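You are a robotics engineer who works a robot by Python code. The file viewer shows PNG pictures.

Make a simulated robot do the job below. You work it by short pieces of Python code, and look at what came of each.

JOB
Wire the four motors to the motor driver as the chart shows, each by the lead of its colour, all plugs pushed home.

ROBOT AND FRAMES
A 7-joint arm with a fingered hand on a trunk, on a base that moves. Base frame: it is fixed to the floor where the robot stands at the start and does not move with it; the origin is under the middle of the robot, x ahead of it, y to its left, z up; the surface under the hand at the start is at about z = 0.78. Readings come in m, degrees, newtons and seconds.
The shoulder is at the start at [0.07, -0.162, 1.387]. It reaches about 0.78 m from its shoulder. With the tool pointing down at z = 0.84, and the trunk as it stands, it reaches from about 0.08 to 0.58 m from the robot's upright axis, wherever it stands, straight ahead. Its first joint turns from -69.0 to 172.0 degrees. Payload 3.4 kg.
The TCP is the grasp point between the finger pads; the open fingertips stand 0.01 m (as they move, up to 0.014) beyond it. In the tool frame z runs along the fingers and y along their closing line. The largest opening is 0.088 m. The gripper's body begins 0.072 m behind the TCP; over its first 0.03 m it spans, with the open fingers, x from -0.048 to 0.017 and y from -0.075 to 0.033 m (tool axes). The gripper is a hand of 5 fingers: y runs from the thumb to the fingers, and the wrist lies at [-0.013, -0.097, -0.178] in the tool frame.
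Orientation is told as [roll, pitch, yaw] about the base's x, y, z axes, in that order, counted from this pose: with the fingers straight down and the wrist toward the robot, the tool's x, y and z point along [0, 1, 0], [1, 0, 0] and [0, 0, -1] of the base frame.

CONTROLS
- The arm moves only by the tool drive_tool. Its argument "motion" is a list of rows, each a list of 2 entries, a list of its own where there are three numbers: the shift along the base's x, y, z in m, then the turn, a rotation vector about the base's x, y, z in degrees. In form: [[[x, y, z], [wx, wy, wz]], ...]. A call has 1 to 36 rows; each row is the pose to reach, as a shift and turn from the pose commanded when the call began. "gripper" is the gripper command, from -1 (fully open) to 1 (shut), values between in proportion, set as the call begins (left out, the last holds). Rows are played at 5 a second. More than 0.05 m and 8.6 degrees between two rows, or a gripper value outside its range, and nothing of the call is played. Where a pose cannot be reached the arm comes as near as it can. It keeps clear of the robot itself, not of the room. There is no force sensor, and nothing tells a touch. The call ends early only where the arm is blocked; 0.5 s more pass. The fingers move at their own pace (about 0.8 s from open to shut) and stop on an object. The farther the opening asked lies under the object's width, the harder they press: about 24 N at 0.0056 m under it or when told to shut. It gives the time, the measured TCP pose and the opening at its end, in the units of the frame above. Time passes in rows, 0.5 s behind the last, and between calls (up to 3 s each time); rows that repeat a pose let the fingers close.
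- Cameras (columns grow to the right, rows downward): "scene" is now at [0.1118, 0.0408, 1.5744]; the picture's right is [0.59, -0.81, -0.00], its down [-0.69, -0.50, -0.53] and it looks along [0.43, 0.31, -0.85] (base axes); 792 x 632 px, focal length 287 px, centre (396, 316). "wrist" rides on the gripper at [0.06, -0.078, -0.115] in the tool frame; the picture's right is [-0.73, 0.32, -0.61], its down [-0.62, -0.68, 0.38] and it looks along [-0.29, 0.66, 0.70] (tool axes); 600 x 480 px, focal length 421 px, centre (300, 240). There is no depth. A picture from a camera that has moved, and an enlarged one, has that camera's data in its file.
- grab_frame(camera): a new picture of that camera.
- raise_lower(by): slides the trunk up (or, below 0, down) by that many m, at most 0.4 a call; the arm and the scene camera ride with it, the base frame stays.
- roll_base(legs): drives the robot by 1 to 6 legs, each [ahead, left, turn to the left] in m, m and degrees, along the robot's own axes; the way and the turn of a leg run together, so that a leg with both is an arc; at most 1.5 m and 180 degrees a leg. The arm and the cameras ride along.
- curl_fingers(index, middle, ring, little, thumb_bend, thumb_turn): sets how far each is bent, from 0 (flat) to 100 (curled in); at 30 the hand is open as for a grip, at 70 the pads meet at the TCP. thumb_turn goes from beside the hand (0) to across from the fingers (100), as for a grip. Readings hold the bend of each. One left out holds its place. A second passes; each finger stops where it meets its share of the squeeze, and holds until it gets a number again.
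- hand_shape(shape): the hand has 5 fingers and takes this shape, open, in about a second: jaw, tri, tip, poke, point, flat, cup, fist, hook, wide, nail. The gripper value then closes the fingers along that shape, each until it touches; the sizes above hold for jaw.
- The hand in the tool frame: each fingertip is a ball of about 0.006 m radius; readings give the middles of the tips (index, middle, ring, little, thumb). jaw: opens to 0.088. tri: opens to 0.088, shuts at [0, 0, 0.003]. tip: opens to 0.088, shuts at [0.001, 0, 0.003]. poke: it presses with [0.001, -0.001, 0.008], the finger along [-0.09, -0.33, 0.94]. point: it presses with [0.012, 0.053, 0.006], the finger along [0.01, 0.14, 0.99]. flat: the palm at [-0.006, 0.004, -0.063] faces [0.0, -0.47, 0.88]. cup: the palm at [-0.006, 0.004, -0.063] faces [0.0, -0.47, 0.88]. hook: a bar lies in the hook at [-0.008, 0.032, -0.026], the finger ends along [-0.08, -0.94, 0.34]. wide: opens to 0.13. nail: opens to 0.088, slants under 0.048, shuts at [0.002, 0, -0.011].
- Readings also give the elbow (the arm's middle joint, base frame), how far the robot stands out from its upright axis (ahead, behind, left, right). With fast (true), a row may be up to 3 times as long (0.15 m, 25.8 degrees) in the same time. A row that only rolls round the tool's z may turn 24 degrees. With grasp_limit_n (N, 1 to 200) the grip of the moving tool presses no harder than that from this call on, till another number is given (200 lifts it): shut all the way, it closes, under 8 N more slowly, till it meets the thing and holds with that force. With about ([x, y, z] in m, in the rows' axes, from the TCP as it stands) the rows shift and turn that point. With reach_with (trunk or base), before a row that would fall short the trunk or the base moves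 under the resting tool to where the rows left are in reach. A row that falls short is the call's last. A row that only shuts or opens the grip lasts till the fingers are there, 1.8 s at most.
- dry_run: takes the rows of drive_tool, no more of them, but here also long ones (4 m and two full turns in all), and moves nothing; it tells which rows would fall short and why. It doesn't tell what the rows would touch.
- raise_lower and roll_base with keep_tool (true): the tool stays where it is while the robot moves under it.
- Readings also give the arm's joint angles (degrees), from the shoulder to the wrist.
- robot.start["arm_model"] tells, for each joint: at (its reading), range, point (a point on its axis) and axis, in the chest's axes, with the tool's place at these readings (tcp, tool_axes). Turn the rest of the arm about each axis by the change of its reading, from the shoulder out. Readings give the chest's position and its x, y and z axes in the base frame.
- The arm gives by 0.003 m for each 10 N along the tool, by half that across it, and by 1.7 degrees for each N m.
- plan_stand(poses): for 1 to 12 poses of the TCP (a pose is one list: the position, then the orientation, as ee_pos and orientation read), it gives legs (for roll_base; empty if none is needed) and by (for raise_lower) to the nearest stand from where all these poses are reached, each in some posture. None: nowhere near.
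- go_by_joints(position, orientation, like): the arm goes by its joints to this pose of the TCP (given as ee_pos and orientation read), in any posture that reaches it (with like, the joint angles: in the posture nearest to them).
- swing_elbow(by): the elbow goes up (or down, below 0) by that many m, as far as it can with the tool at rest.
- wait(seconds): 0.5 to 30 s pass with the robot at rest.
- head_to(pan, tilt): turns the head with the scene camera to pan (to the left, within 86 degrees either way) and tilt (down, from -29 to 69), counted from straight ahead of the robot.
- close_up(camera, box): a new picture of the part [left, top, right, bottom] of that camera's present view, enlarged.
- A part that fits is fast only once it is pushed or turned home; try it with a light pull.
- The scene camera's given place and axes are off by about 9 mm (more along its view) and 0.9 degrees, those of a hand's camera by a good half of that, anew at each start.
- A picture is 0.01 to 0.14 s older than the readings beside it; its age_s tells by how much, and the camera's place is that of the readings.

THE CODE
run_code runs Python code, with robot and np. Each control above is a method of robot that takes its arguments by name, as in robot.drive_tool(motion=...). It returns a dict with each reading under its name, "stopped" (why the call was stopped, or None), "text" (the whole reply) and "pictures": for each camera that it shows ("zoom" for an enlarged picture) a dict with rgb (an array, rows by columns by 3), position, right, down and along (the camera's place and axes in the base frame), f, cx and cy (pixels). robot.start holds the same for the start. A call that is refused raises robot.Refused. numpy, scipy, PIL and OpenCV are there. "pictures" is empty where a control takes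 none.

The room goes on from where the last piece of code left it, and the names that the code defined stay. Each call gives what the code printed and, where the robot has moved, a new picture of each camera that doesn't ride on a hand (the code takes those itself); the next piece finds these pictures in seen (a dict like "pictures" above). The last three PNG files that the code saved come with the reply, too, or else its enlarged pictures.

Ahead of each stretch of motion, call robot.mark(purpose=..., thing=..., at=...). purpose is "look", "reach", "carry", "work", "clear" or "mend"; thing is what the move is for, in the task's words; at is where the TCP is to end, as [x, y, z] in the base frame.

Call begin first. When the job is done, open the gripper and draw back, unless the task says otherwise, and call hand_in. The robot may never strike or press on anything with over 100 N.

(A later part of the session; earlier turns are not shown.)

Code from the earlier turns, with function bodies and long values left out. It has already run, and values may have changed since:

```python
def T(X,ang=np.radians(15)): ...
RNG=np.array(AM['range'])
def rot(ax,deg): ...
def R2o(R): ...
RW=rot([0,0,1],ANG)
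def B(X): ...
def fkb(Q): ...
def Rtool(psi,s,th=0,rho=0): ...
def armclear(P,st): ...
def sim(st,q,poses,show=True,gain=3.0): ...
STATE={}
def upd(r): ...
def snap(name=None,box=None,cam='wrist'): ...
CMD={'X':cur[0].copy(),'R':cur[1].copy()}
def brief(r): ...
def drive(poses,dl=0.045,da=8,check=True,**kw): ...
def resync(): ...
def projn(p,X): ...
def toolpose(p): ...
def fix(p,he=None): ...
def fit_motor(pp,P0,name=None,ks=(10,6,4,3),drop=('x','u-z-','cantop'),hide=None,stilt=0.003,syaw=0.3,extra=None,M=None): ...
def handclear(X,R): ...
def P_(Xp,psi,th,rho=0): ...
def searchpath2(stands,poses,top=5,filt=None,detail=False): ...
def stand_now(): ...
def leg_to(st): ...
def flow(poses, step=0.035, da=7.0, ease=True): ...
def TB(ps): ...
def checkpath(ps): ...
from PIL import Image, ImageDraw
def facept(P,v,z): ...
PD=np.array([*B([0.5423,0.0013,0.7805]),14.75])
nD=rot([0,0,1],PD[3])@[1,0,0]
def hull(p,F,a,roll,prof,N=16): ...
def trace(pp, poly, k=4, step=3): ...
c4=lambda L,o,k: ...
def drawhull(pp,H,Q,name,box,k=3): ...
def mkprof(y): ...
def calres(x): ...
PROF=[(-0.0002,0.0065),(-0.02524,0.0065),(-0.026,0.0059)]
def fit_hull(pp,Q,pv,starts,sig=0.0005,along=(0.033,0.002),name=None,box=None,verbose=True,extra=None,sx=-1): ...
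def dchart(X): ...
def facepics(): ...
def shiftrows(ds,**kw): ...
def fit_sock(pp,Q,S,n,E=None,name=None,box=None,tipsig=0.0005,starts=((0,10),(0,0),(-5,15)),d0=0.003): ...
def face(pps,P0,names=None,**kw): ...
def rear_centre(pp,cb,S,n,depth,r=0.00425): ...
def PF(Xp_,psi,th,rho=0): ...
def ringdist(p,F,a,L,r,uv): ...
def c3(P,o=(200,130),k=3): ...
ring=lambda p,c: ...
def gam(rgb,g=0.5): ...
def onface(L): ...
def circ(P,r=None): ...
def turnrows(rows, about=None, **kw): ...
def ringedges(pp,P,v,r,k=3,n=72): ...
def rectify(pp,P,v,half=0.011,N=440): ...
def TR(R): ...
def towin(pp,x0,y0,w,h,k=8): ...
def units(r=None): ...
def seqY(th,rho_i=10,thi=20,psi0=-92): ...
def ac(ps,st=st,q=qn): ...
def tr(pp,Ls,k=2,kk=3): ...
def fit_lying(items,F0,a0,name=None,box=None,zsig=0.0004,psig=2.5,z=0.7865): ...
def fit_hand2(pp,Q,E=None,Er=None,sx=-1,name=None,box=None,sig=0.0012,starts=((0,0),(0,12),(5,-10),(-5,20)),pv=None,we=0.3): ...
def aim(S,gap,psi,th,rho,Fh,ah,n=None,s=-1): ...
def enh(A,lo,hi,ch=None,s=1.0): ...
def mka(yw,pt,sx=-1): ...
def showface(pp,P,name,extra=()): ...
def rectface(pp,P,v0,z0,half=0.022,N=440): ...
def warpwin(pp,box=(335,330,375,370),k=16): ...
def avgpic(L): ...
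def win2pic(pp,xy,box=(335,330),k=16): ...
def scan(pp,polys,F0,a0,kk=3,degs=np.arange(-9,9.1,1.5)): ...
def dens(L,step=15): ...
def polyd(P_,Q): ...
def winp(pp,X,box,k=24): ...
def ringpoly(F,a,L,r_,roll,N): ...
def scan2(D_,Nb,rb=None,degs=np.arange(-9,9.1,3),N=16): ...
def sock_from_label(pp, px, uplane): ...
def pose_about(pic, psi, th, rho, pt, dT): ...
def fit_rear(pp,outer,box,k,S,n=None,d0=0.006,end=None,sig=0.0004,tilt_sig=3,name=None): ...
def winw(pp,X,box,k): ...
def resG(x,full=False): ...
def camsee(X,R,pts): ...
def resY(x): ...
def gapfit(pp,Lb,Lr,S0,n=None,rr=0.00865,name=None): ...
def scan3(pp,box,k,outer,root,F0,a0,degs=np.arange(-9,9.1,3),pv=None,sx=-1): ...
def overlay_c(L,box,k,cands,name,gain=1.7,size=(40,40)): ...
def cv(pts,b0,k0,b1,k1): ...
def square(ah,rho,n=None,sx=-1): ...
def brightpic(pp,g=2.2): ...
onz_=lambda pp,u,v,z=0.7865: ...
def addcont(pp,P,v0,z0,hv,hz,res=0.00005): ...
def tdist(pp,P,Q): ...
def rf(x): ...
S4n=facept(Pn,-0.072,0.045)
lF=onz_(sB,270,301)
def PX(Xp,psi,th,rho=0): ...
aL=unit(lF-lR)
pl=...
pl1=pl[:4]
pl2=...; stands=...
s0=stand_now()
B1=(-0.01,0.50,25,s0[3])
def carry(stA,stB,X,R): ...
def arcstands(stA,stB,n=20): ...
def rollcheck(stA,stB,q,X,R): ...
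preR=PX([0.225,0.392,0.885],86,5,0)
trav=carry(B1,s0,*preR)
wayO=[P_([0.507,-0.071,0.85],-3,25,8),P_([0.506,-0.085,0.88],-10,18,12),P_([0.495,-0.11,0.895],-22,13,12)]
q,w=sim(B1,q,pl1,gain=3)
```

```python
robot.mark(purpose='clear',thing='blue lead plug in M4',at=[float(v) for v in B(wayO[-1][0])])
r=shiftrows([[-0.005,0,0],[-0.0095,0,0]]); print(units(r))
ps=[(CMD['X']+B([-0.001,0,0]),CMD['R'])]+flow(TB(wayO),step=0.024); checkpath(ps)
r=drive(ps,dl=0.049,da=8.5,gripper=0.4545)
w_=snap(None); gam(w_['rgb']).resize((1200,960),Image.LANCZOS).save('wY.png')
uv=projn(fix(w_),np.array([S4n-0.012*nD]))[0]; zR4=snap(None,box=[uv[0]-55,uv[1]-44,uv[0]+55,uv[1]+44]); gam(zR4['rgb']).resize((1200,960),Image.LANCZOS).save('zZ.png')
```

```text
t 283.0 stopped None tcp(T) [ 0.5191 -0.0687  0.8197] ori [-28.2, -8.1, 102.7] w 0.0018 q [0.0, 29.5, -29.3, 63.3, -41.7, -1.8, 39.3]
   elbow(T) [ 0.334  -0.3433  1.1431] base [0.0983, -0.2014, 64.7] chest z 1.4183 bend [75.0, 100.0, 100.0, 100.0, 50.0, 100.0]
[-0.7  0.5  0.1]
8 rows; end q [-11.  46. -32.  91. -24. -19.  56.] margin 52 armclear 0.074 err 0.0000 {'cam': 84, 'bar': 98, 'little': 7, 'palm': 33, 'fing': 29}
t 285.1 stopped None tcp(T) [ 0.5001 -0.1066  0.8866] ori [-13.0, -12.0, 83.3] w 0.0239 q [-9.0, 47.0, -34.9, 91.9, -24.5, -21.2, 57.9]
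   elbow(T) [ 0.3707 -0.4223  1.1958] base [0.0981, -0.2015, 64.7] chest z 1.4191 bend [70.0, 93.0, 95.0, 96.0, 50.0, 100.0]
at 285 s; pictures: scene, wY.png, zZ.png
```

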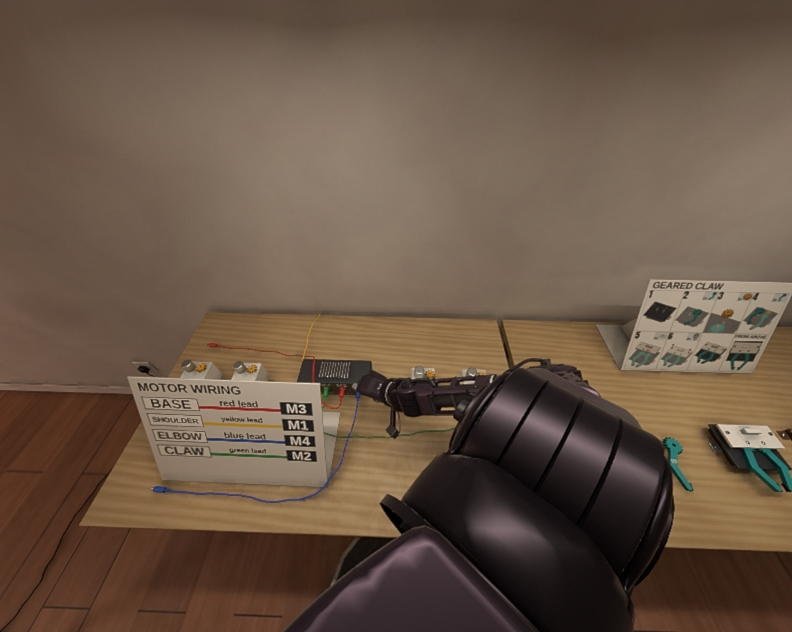

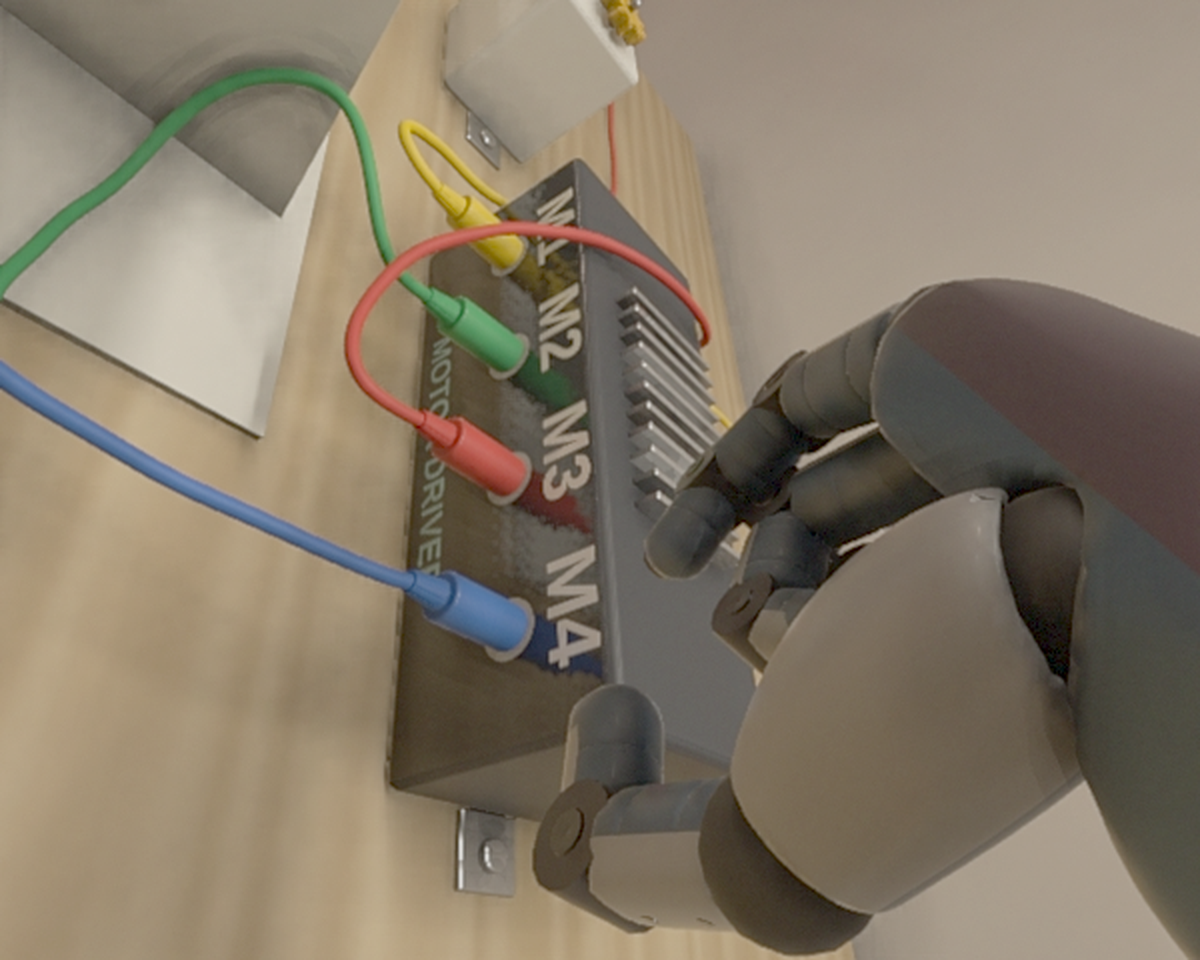

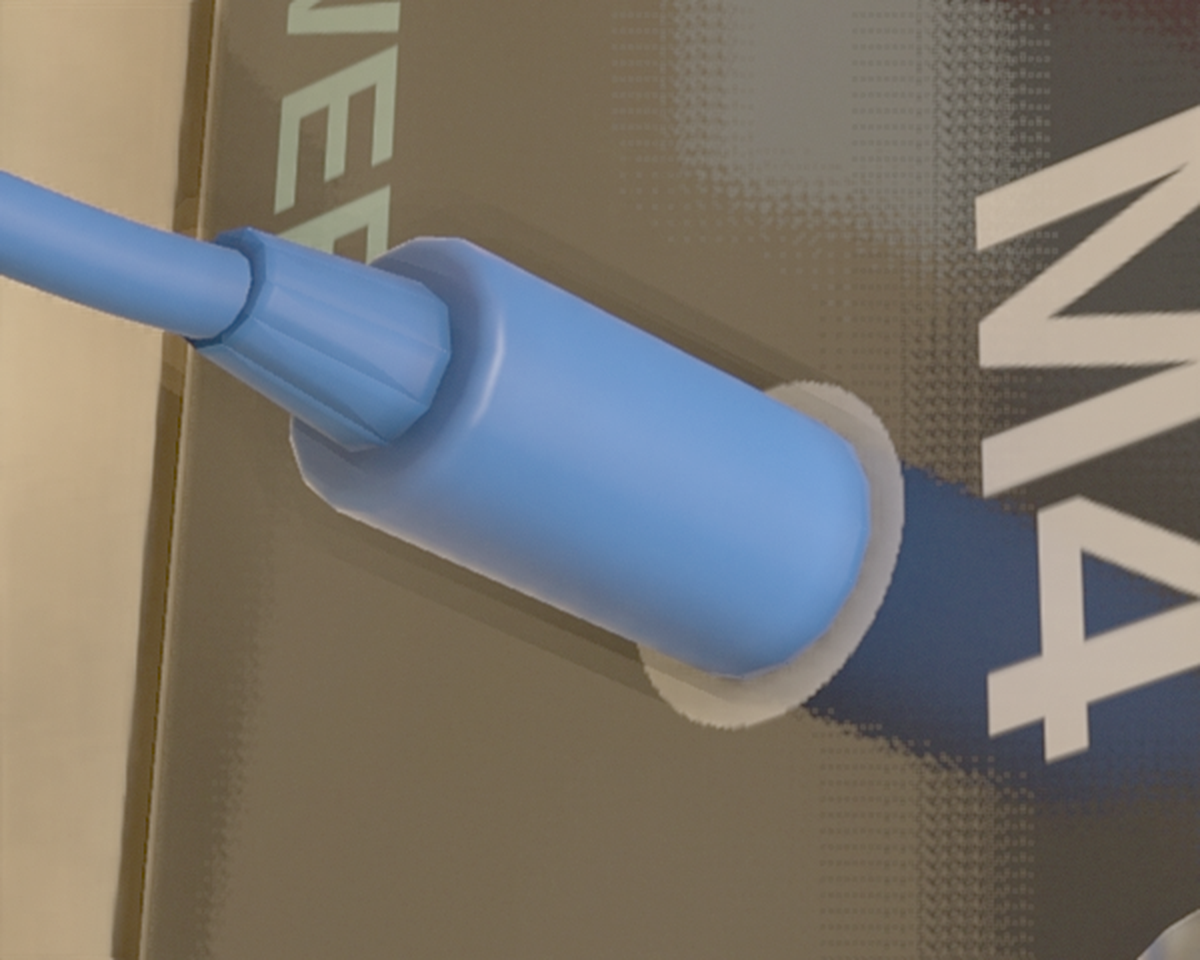

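```python
uv=projn(fix(w_),np.array([facept(PD,0.024,0.045)-0.014*nD]))[0]; zG3=avgpic([snap(None,box=[uv[0]-45,uv[1]-36,uv[0]+45,uv[1]+36]) for _ in range(3)]); gam(zG3['rgb']).resize((1200,960),Image.LANCZOS).save('zG2.png')
gapfit(zR4,[[(372,263),(415,238),(465,239),(490,253)],[(500,258),(755,387)],[(775,397),(850,440),(868,480),(868,530),(853,580),(828,628),(785,663),(740,678),(695,670)],[(680,660),(645,643)],[(630,637),(350,518)],[(338,512),(304,482),(290,440),(293,415)]],
 [[(770,389),(805,381),(845,390),(878,416),(898,455),(904,500),(898,555),(880,610),(850,660),(810,700),(770,721),(730,729),(690,720),(658,692),(640,648)]],facept(PD,-0.072,0.045))
```

```text
cost 86.6 face offset [-0.5  0.7  0.7] gap mm -0.11 tilt [-0.4 -1.2]
at 285 s; pictures: zG2.png
```

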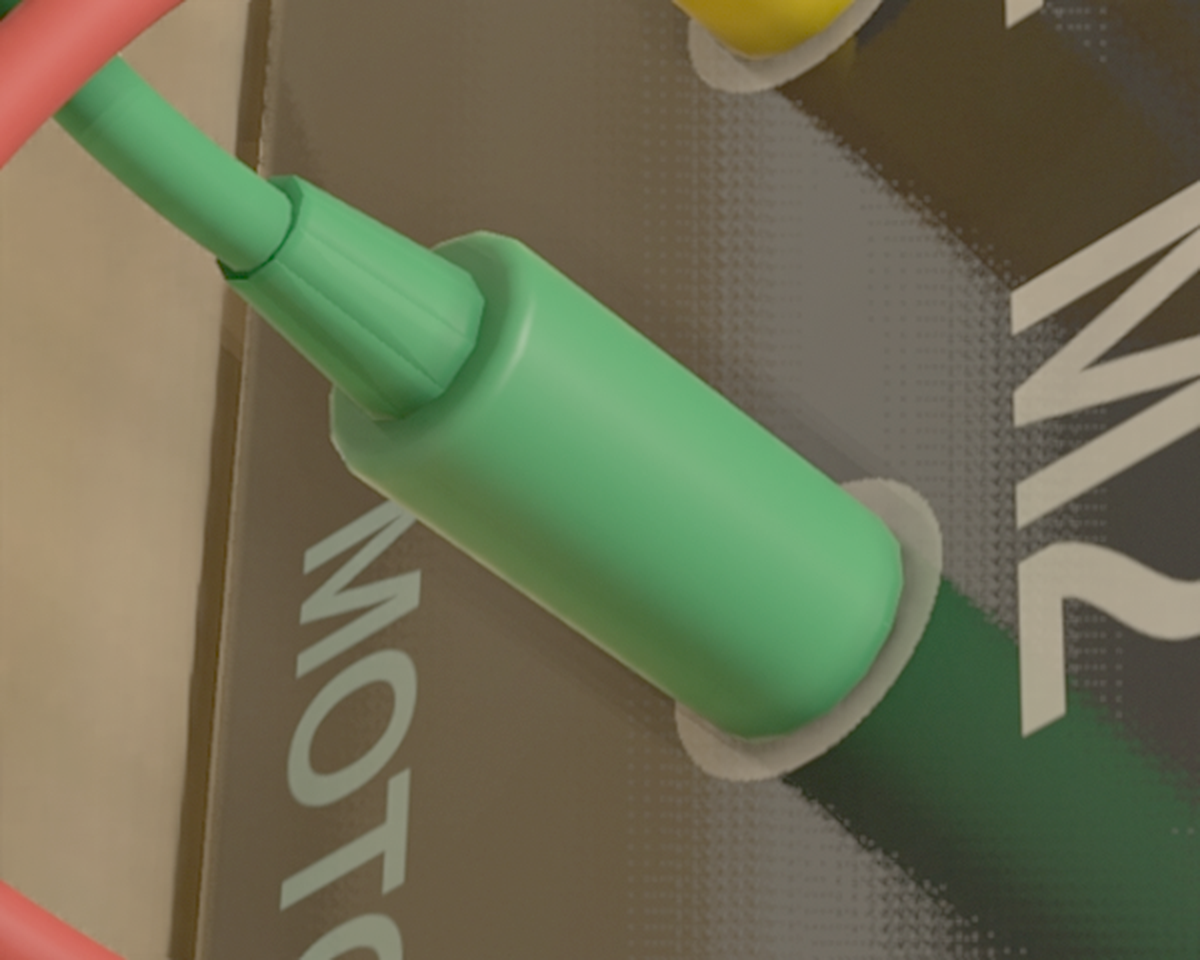

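```python
gapfit(zG3,[[(437,247),(460,235),(487,231),(520,242)],[(530,249),(835,481)],[(848,490),(885,522),(902,555),(902,590),(888,630),(862,675),(827,712),(790,733),(750,740),(712,722)],[(700,713),(682,702)],[(665,691),(425,522)],[(385,495),(352,472),(332,440),(331,400)]],
 [[(848,484),(885,479),(915,490),(935,515),(942,555),(936,600),(915,650),(885,698),(845,740),(800,768),(755,780),(715,776),(688,755),(676,712)]],facept(PD,0.024,0.045),name='e1.png')
```

```text
cost 43.0 face offset [-0.3  0.2  0.7] gap mm 0.15 tilt [2.1 0.6]
at 285 s; pictures: e1.png
```

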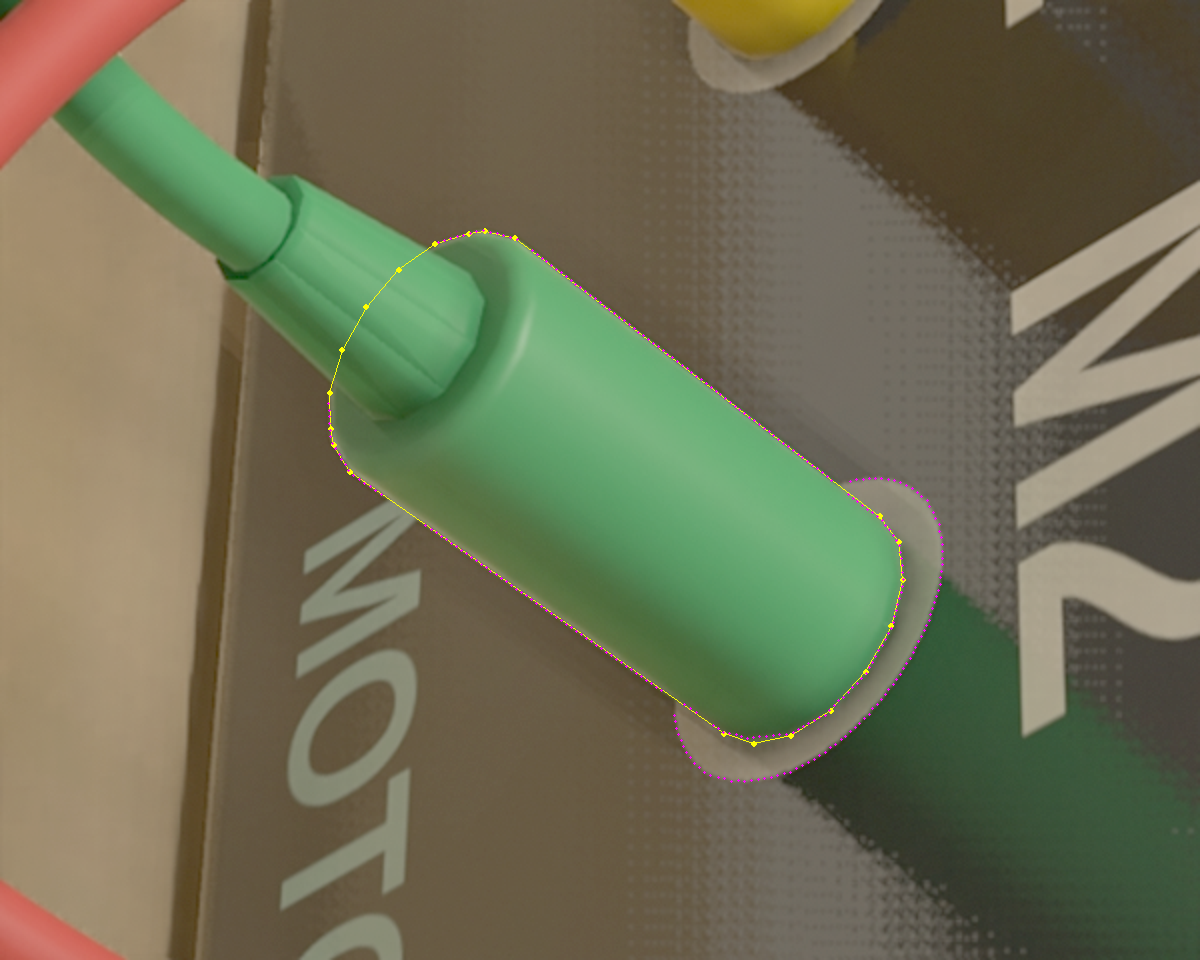

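```python
B1=(-0.07,0.50,25,s0[3])
preR=PX([0.222,0.392,0.885],86,3,0); trav=carry(B1,s0,*preR); print(trav[0])
way=[P_([0.43,-0.165,0.895],-45,6,5),trav]
ps=flow(TB(way)); checkpath(ps)
q,w=sim(s0,STATE['joint angles'],way,gain=3,show=False); rollcheck(s0,B1,q,*trav); print(min(np.hypot(st[0]-0.24,st[1]-0.49) for st in arcstands(s0,B1)))
robot.mark(purpose='reach',thing='blue lead, left plug',at=[float(v) for v in B([0.232,0.392,0.785])])
r=drive(ps,dl=0.049,da=8.5,gripper=-1); print(r['fingertips'])
r=upd(robot.roll_base(legs=[leg_to(B1)])); brief(r); resync(); print(stand_now())
w_=snap(None); gam(w_['rgb']).resize((1200,960),Image.LANCZOS).save('wY.png')
```

```text
[ 0.3543 -0.1966  0.8741]
11 rows; end q [-37.  29. -20. 110. -30. -49.  82.] margin 29 armclear 0.130 err 0.0000 {'cam': 129, 'bar': 150, 'little': 66, 'palm': 92, 'fing': 61}
roll: hand {'cam': 140, 'bar': 150, 'little': 37, 'palm': 30, 'fing': 14} arm 0.107 max axis u 0.043
0.3101612483854165
t 288.3 stopped None tcp(T) [ 0.3559 -0.1942  0.8745] ori [2.9, -0.1, 35.7] w 0.0815 q [-36.0, 29.5, -21.5, 111.0, -30.3, -51.5, 82.3]
   elbow(T) [ 0.2291 -0.4763  1.1814] base [0.0981, -0.2015, 64.7] chest z 1.4182 bend [31.0, 93.0, 95.0, 96.0, 33.0, 97.0]
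[[0.0002, 0.0476, 0.0019], [-0.0083, -0.0029, -0.0392], [-0.0207, -0.0063, -0.0466], [-0.0296, -0.0064, -0.0519], [0.0001, -0.0504, 0.0004]]
t 292.9 stopped None tcp(T) [0.2198 0.396  0.8746] ori [3.0, -0.1, 11.4] w 0.0815 q [-36.0, 29.5, -21.5, 111.0, -30.3, -51.6, 82.3]
   elbow(T) [-0.009   0.1905  1.1821] base [-0.2012, 0.4613, 40.4] chest z 1.4182 bend [31.0, 93.0, 95.0, 96.0, 33.0, 97.0]
(np.float64(-0.07495105074356773), np.float64(0.4976559755417744), 25.4, 1.4182)
at 293 s; pictures: scene, wY.png
```

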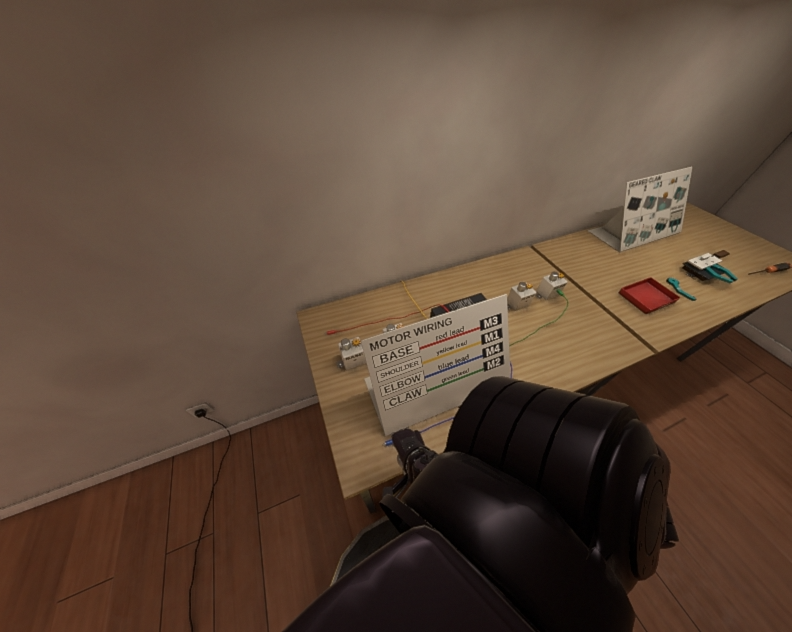

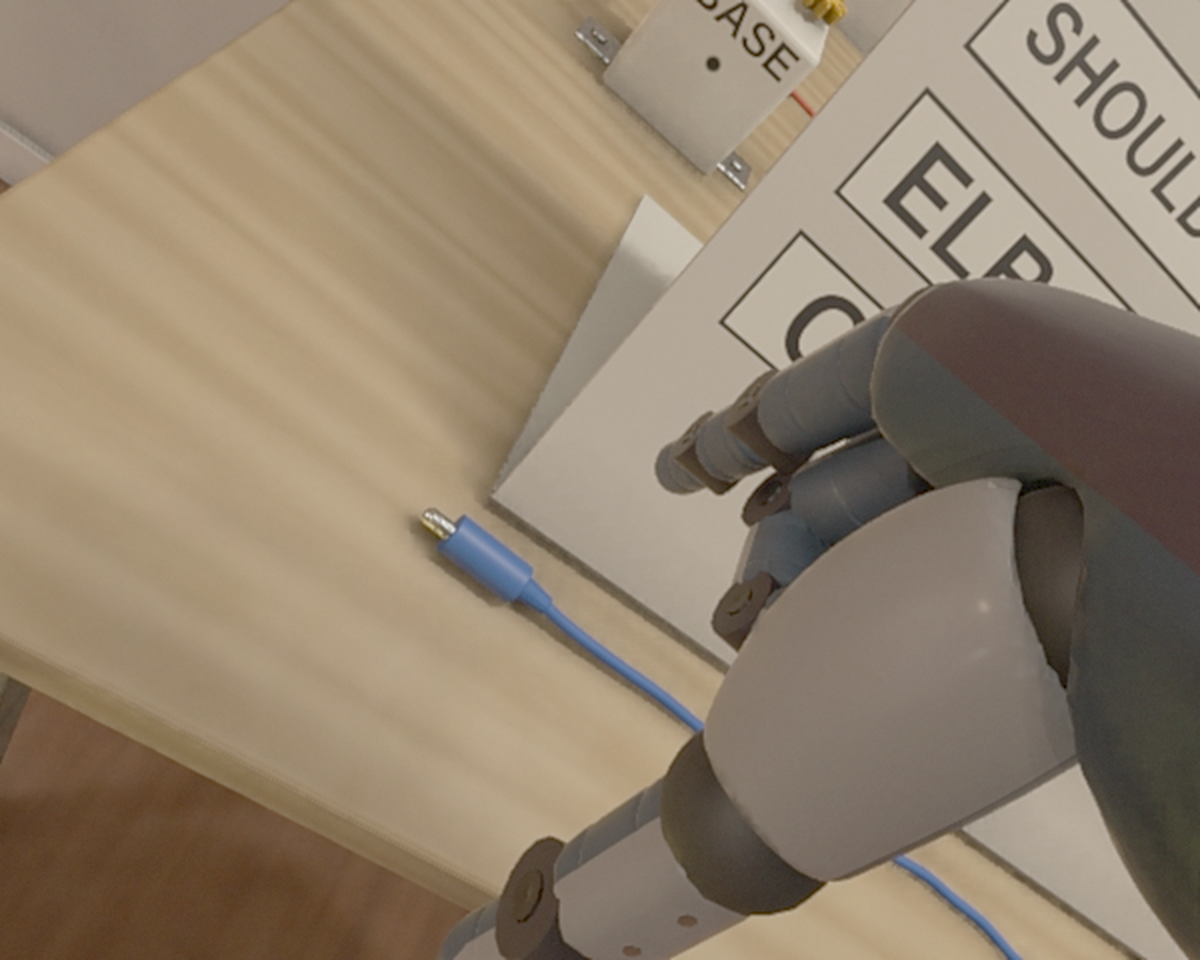

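```python
print('index tip clearance along the roll mm',[round(1e3*float(dchart(np.array(X)+R@np.array([0,0.0476,0.002]))-0.006)) for X,R in [carry(s0,st,*trav) for st in arcstands(s0,B1)]])
bE=snap(None,box=[195,230,305,318]); gam(bE['rgb']).resize((1200,960),Image.LANCZOS).save('bA.png')
pw=fix(w_); print('corner',onz_(pw,490/2,498/2,0.783),'edge pts',onz_(pw,725/2,668/2,0.783),onz_(pw,1135/2,955/2,0.783),'foot corner',onz_(pw,644/2,194/2,0.783))
sE=snap('sE.png',cam='scene',box=[345,285,535,437])
sx_=snap(None,cam='scene')
```

```text
index tip clearance along the roll mm [164, 135, 106, 77, 49, 21, -6, -1, 7, 14, 21, 27, 33, 38, 42, 46, 50, 52, 54, 56, 57]
corner [0.2995 0.4046 0.783 ] edge pts [0.296  0.3055 0.783 ] [0.2919 0.0711 0.783 ] foot corner [0.4885 0.4026 0.783 ]
at 297 s; pictures: bA.png, sE.png
```

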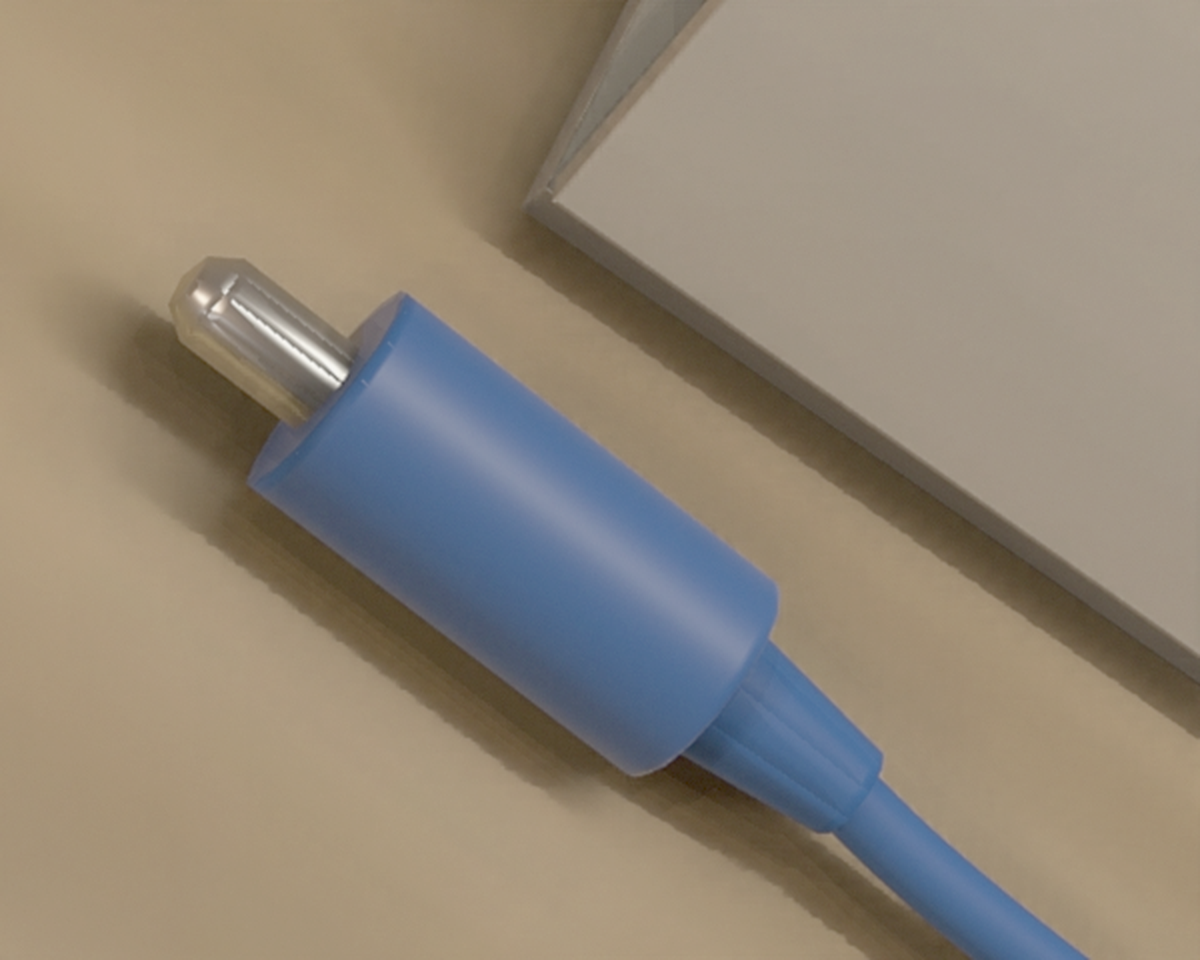

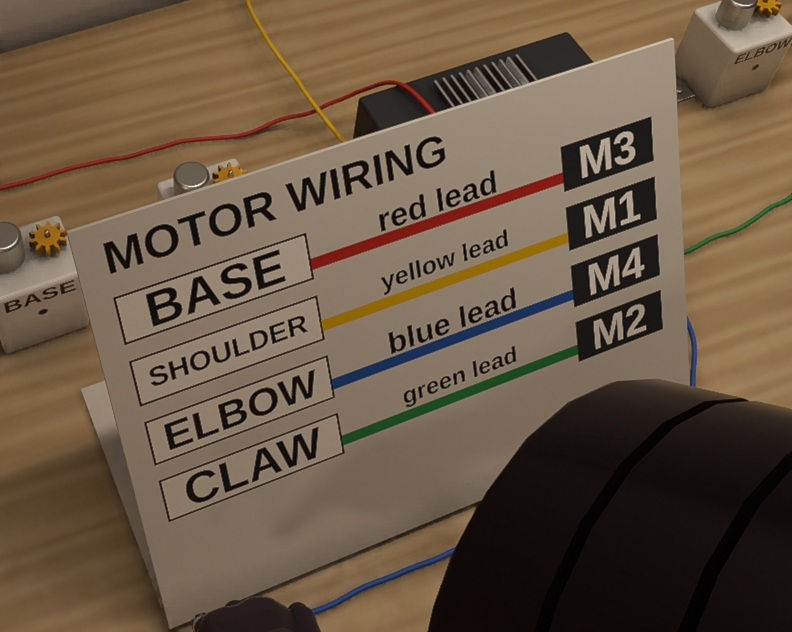

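```python
Q=tr(bE,[[(352,334),(380,303),(404,291)],[(412,297),(770,577)],[(776,588),(778,615),(771,638)],[(680,756),(660,770),(636,775)],[(625,770),(255,490)],[(249,476),(262,445),(278,423)]],kk=4)
E=np.array([(884,760),(880,778),(835,830),(816,832)])/2
FL,aLw=fit_lying([(bE,Q,E)],B(lF+[0.005,-0.012,0]),B(aL),'fA.png',psig=1.5)
pz=fix(bE); print('corner (board)',onz_(pz,553/2,199/2,0.7835),'edge',onz_(pz,1195/2,648/2,0.7835),'lower',onz_(pz,527/2,210/2,0.780),onz_(pz,1195/2,680/2,0.780))
mB=snap(None,box=[280,0,420,112]); gam(mB['rgb']).resize((1200,960),Image.LANCZOS).save('e1.png')
try: Sb,nb,xb=fit_motor(mB,[*B([0.545,0.41,0.7805]),14.7],'e2.png',ks=(25,14,8,4),hide=lambda lab,uv:(uv[:,0]<5)|(uv[:,1]<5))
except Exception as e: print(e)
```

```text
cost 3.0 F [0.2788 0.4119 0.787 ] rear [0.2768 0.386  0.7864] psi 85.6 pitch 1.3
corner (board) [0.2999 0.4045 0.7835] edge [0.2992 0.3576 0.7835] lower [0.3009 0.4046 0.78  ] [0.2999 0.3552 0.78  ]
socket(T) [0.5416 0.4112 0.8242] yaw 14.74 tilt [-0.19  0.09] med 0.21 sd mm [0.79 0.17 0.29]
at 299 s; pictures: fA.png, e1.png, e2.png
```

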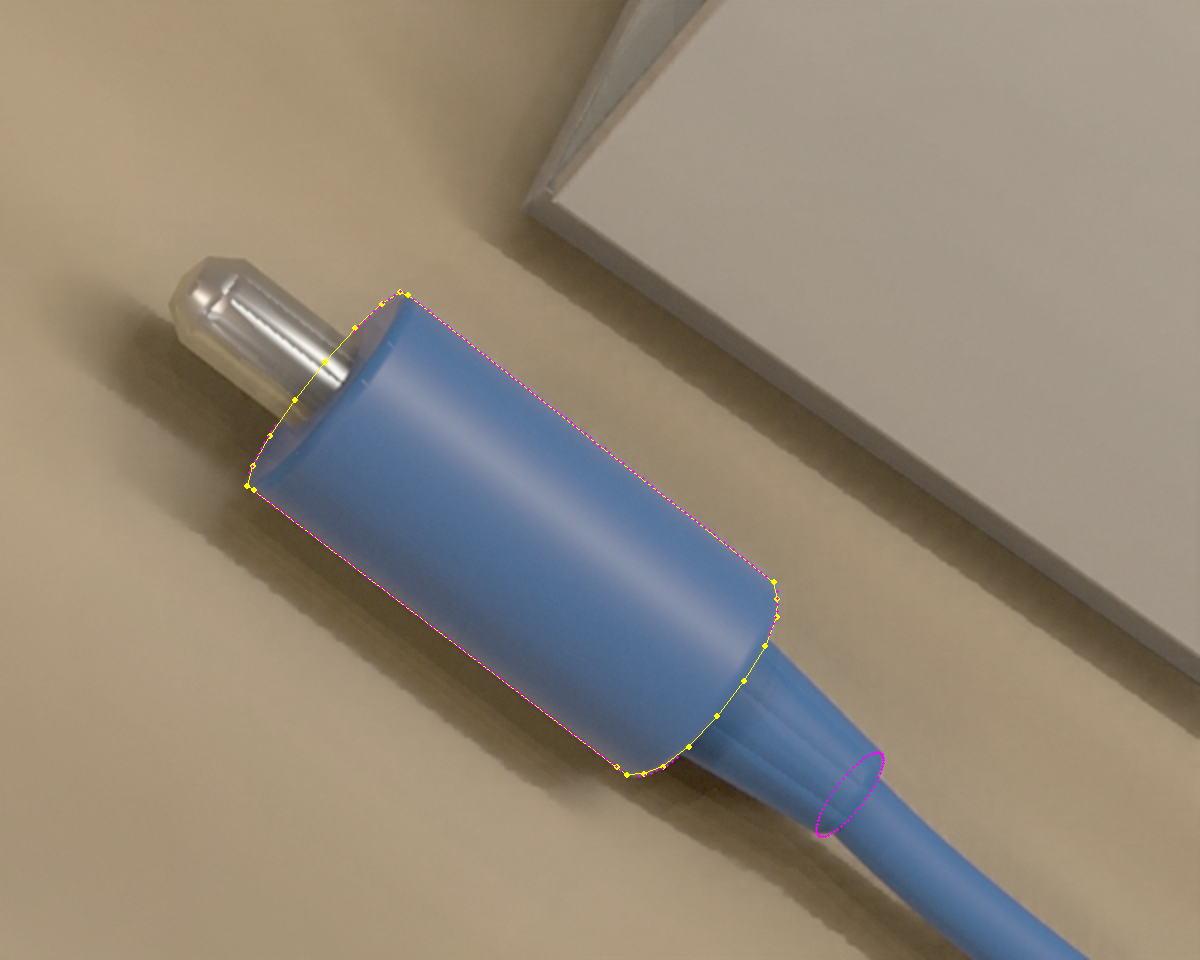

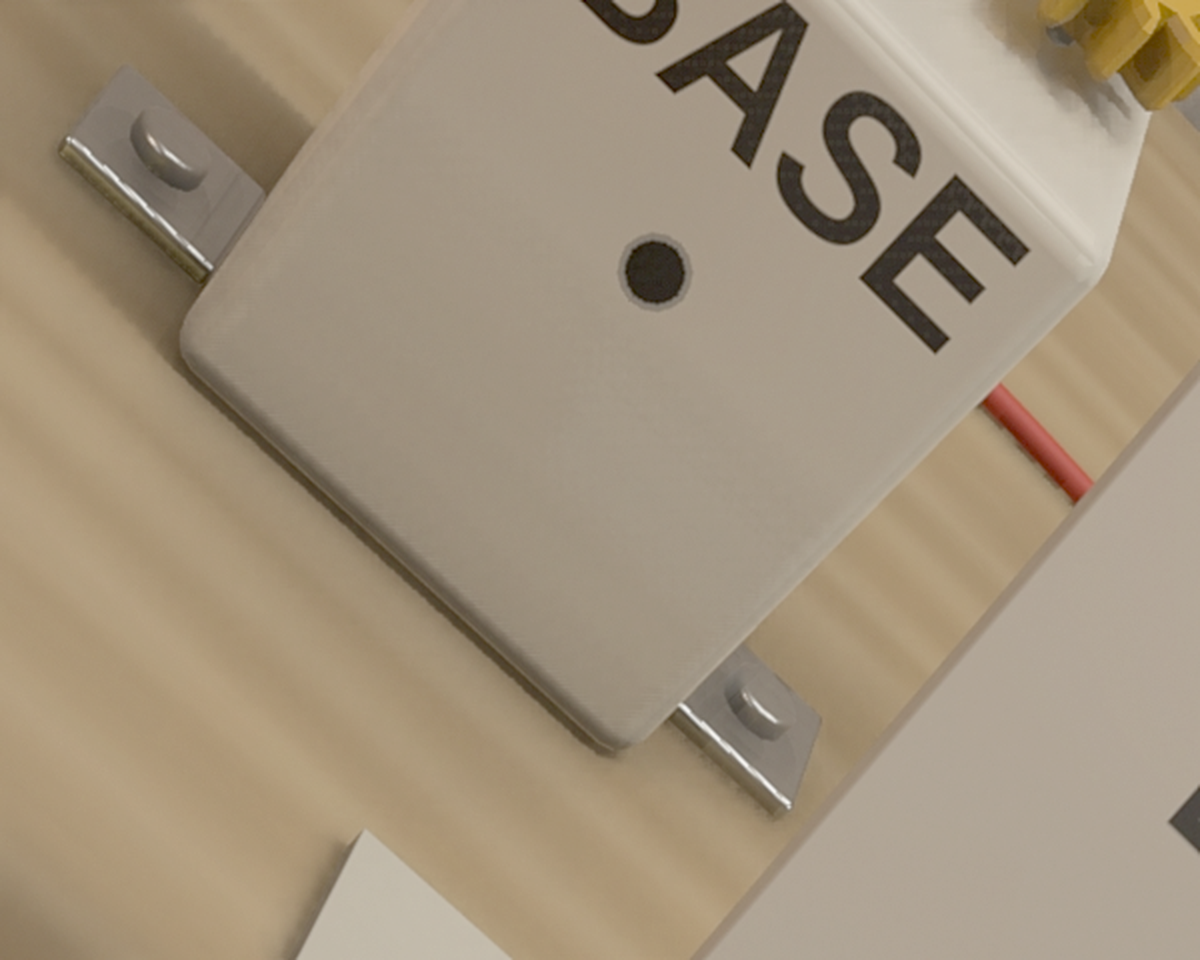

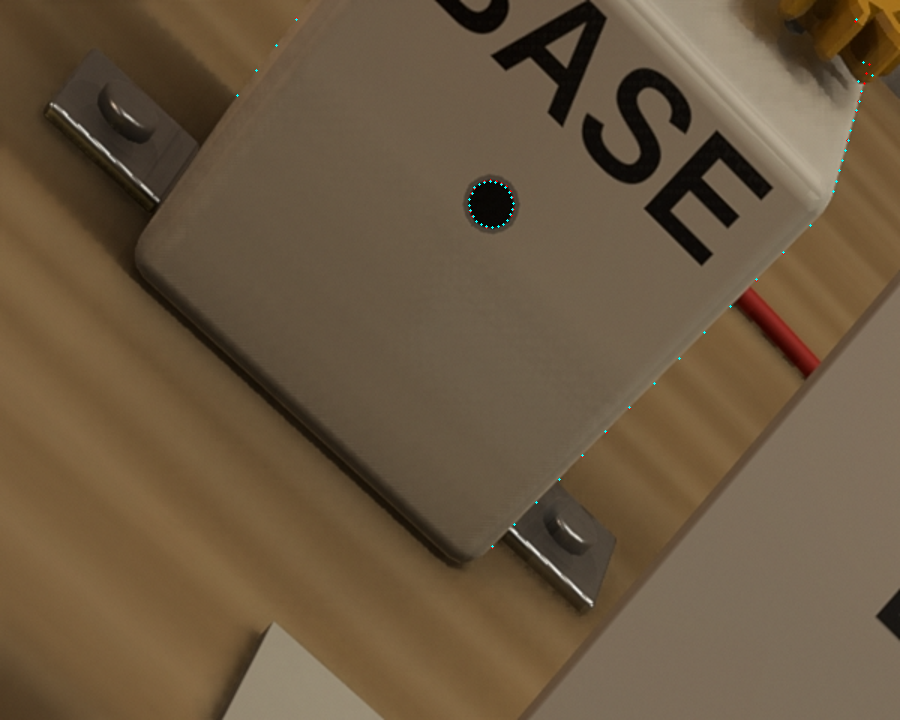

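```python
IT=np.array([0.0,0.0478,0.0019])
Rr=Rtool(86,1,3,0); bootp=T(FL-0.034*aLw); ball=np.array([bootp[0]+0.0115,bootp[1]-0.0008,0.7875]); print(bootp,ball)
Xr_=ball-Rr@IT
ps=flow(TB([(Xr_+[-0.003,0,0.05],Rr),(Xr_+[0,0,0.02],Rr)])); 
r=drive(ps,dl=0.049,da=8.5)
w_=snap(None); gam(w_['rgb']).resize((1200,960),Image.LANCZOS).save('wY.png')
Xt,Rt=toolpose(w_); print('index ball',T(Xt+Rt@IT),r['fingertips'][0])
uv=projn(fix(w_),np.array([FL-0.02*aLw]))[0]; bF_=snap(None,box=[uv[0]-65,uv[1]-52,uv[0]+65,uv[1]+52]); p=fix(bF_)
drawhull(bF_,hull(p,FL,aLw,0,PROF,N=32),projn(p,B(np.array([[0.2997,v_,0.7835] for v_ in np.linspace(0.35,0.4045,40)]).T).T) if False else projn(p,np.array([B([0.2997,v_,0.7835]) for v_ in np.linspace(0.35,0.4045,40)])),'fA.png',[0,0,600,480],k=2)
```

```text
[0.2762 0.378  0.7863] [0.2877 0.3772 0.7875]
t 302.1 stopped None tcp(T) [0.2398 0.3806 0.8108] ori [3.1, -0.1, 11.0] w 0.0815 q [-29.2, 25.3, -20.2, 91.5, -33.8, -38.8, 86.5]
   elbow(T) [0.0052 0.2199 1.1587] base [-0.2012, 0.4613, 40.4] chest z 1.4182 bend [31.0, 93.0, 95.0, 96.0, 33.0, 97.0]
index ball [0.2876 0.3771 0.8079] [0.0002, 0.0476, 0.0019]
at 303 s; pictures: scene, wY.png, fA.png
```

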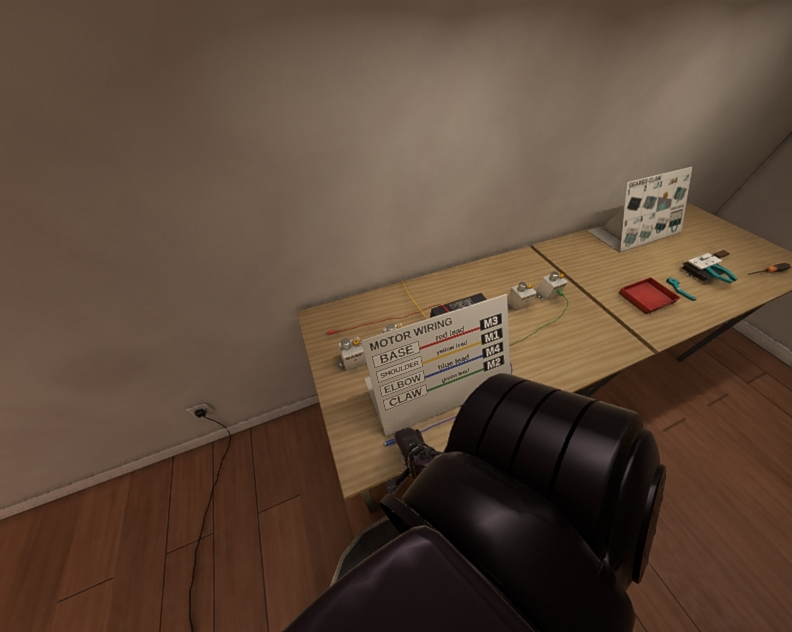

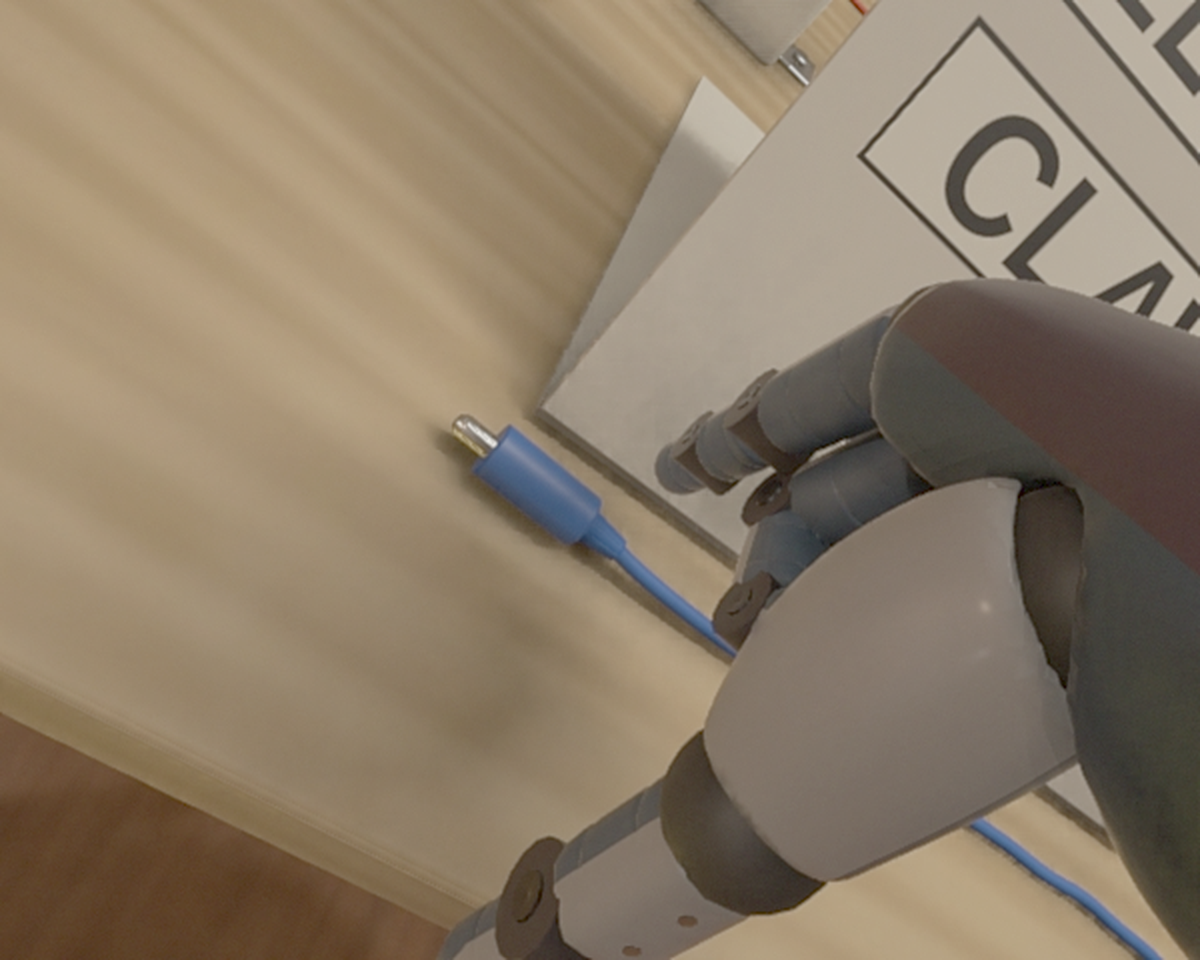

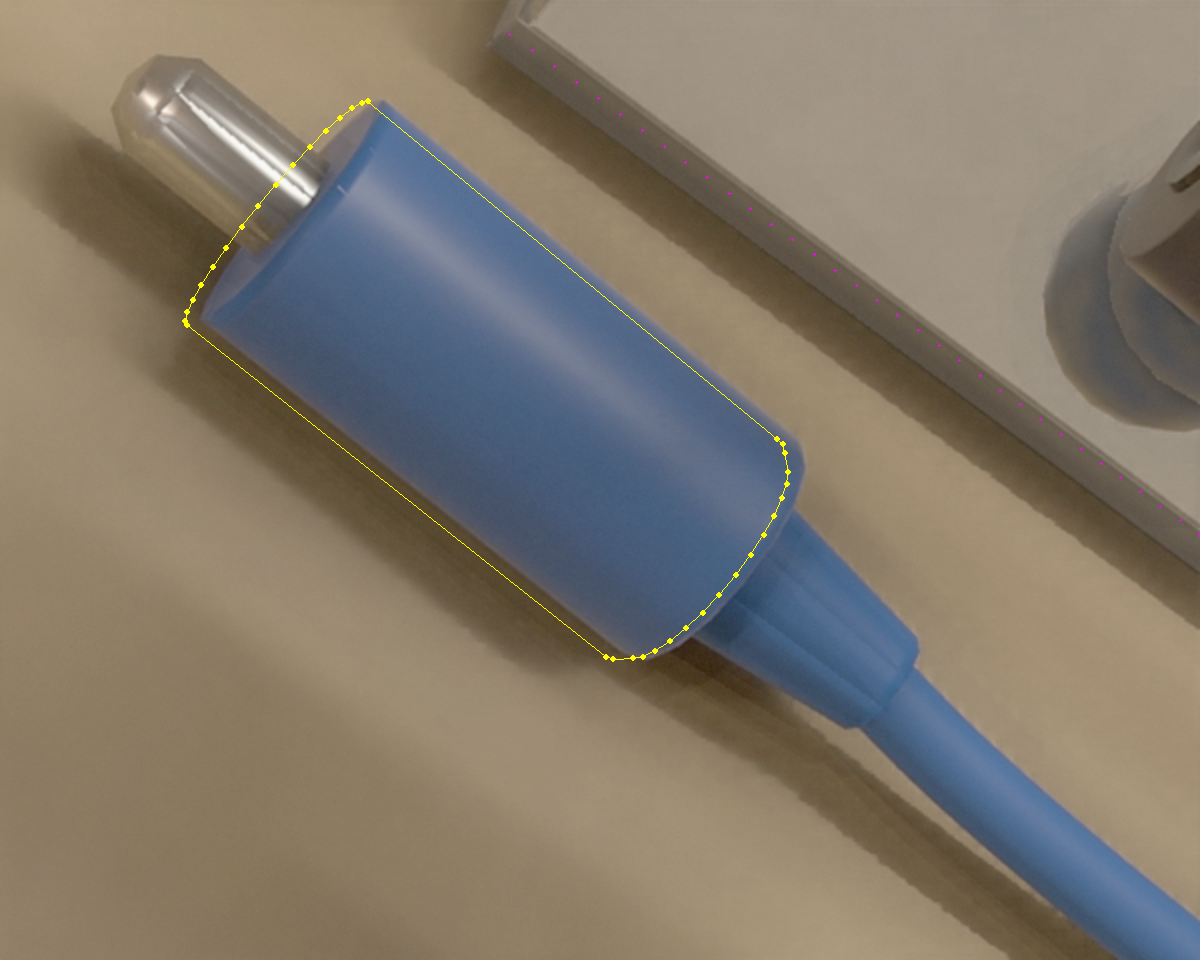

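```python
robot.mark(purpose='work',thing='blue lead, left plug: rake it clear of the chart',at=[float(v) for v in CMD['X']+B([-0.03,0,-0.02])])
r=shiftrows([[0.0005,0,-0.011],[0.0005,0,-0.0203],[-0.004,0,-0.0203],[-0.011,0,-0.0203],[-0.018,0,-0.0203],[-0.025,0,-0.0203],[-0.030,0,-0.0203]]); snap(None)
w_=snap(None); gam(w_['rgb']).resize((1200,960),Image.LANCZOS).save('wY.png')
bG=snap(None,box=[235,180,365,284]); gam(bG['rgb']).resize((1200,960),Image.LANCZOS).save('bA.png')
```

```text
t 305.3 stopped None tcp(T) [0.2106 0.3797 0.7908] ori [2.9, -0.1, 11.1] w 0.0815 q [-31.1, 21.5, -19.8, 86.6, -42.5, -35.0, 92.2]
   elbow(T) [-0.0162  0.2328  1.1551] base [-0.2012, 0.4613, 40.4] chest z 1.4181 bend [31.0, 93.0, 95.0, 96.0, 33.0, 97.0]
at 307 s; pictures: scene, wY.png, bA.png
```

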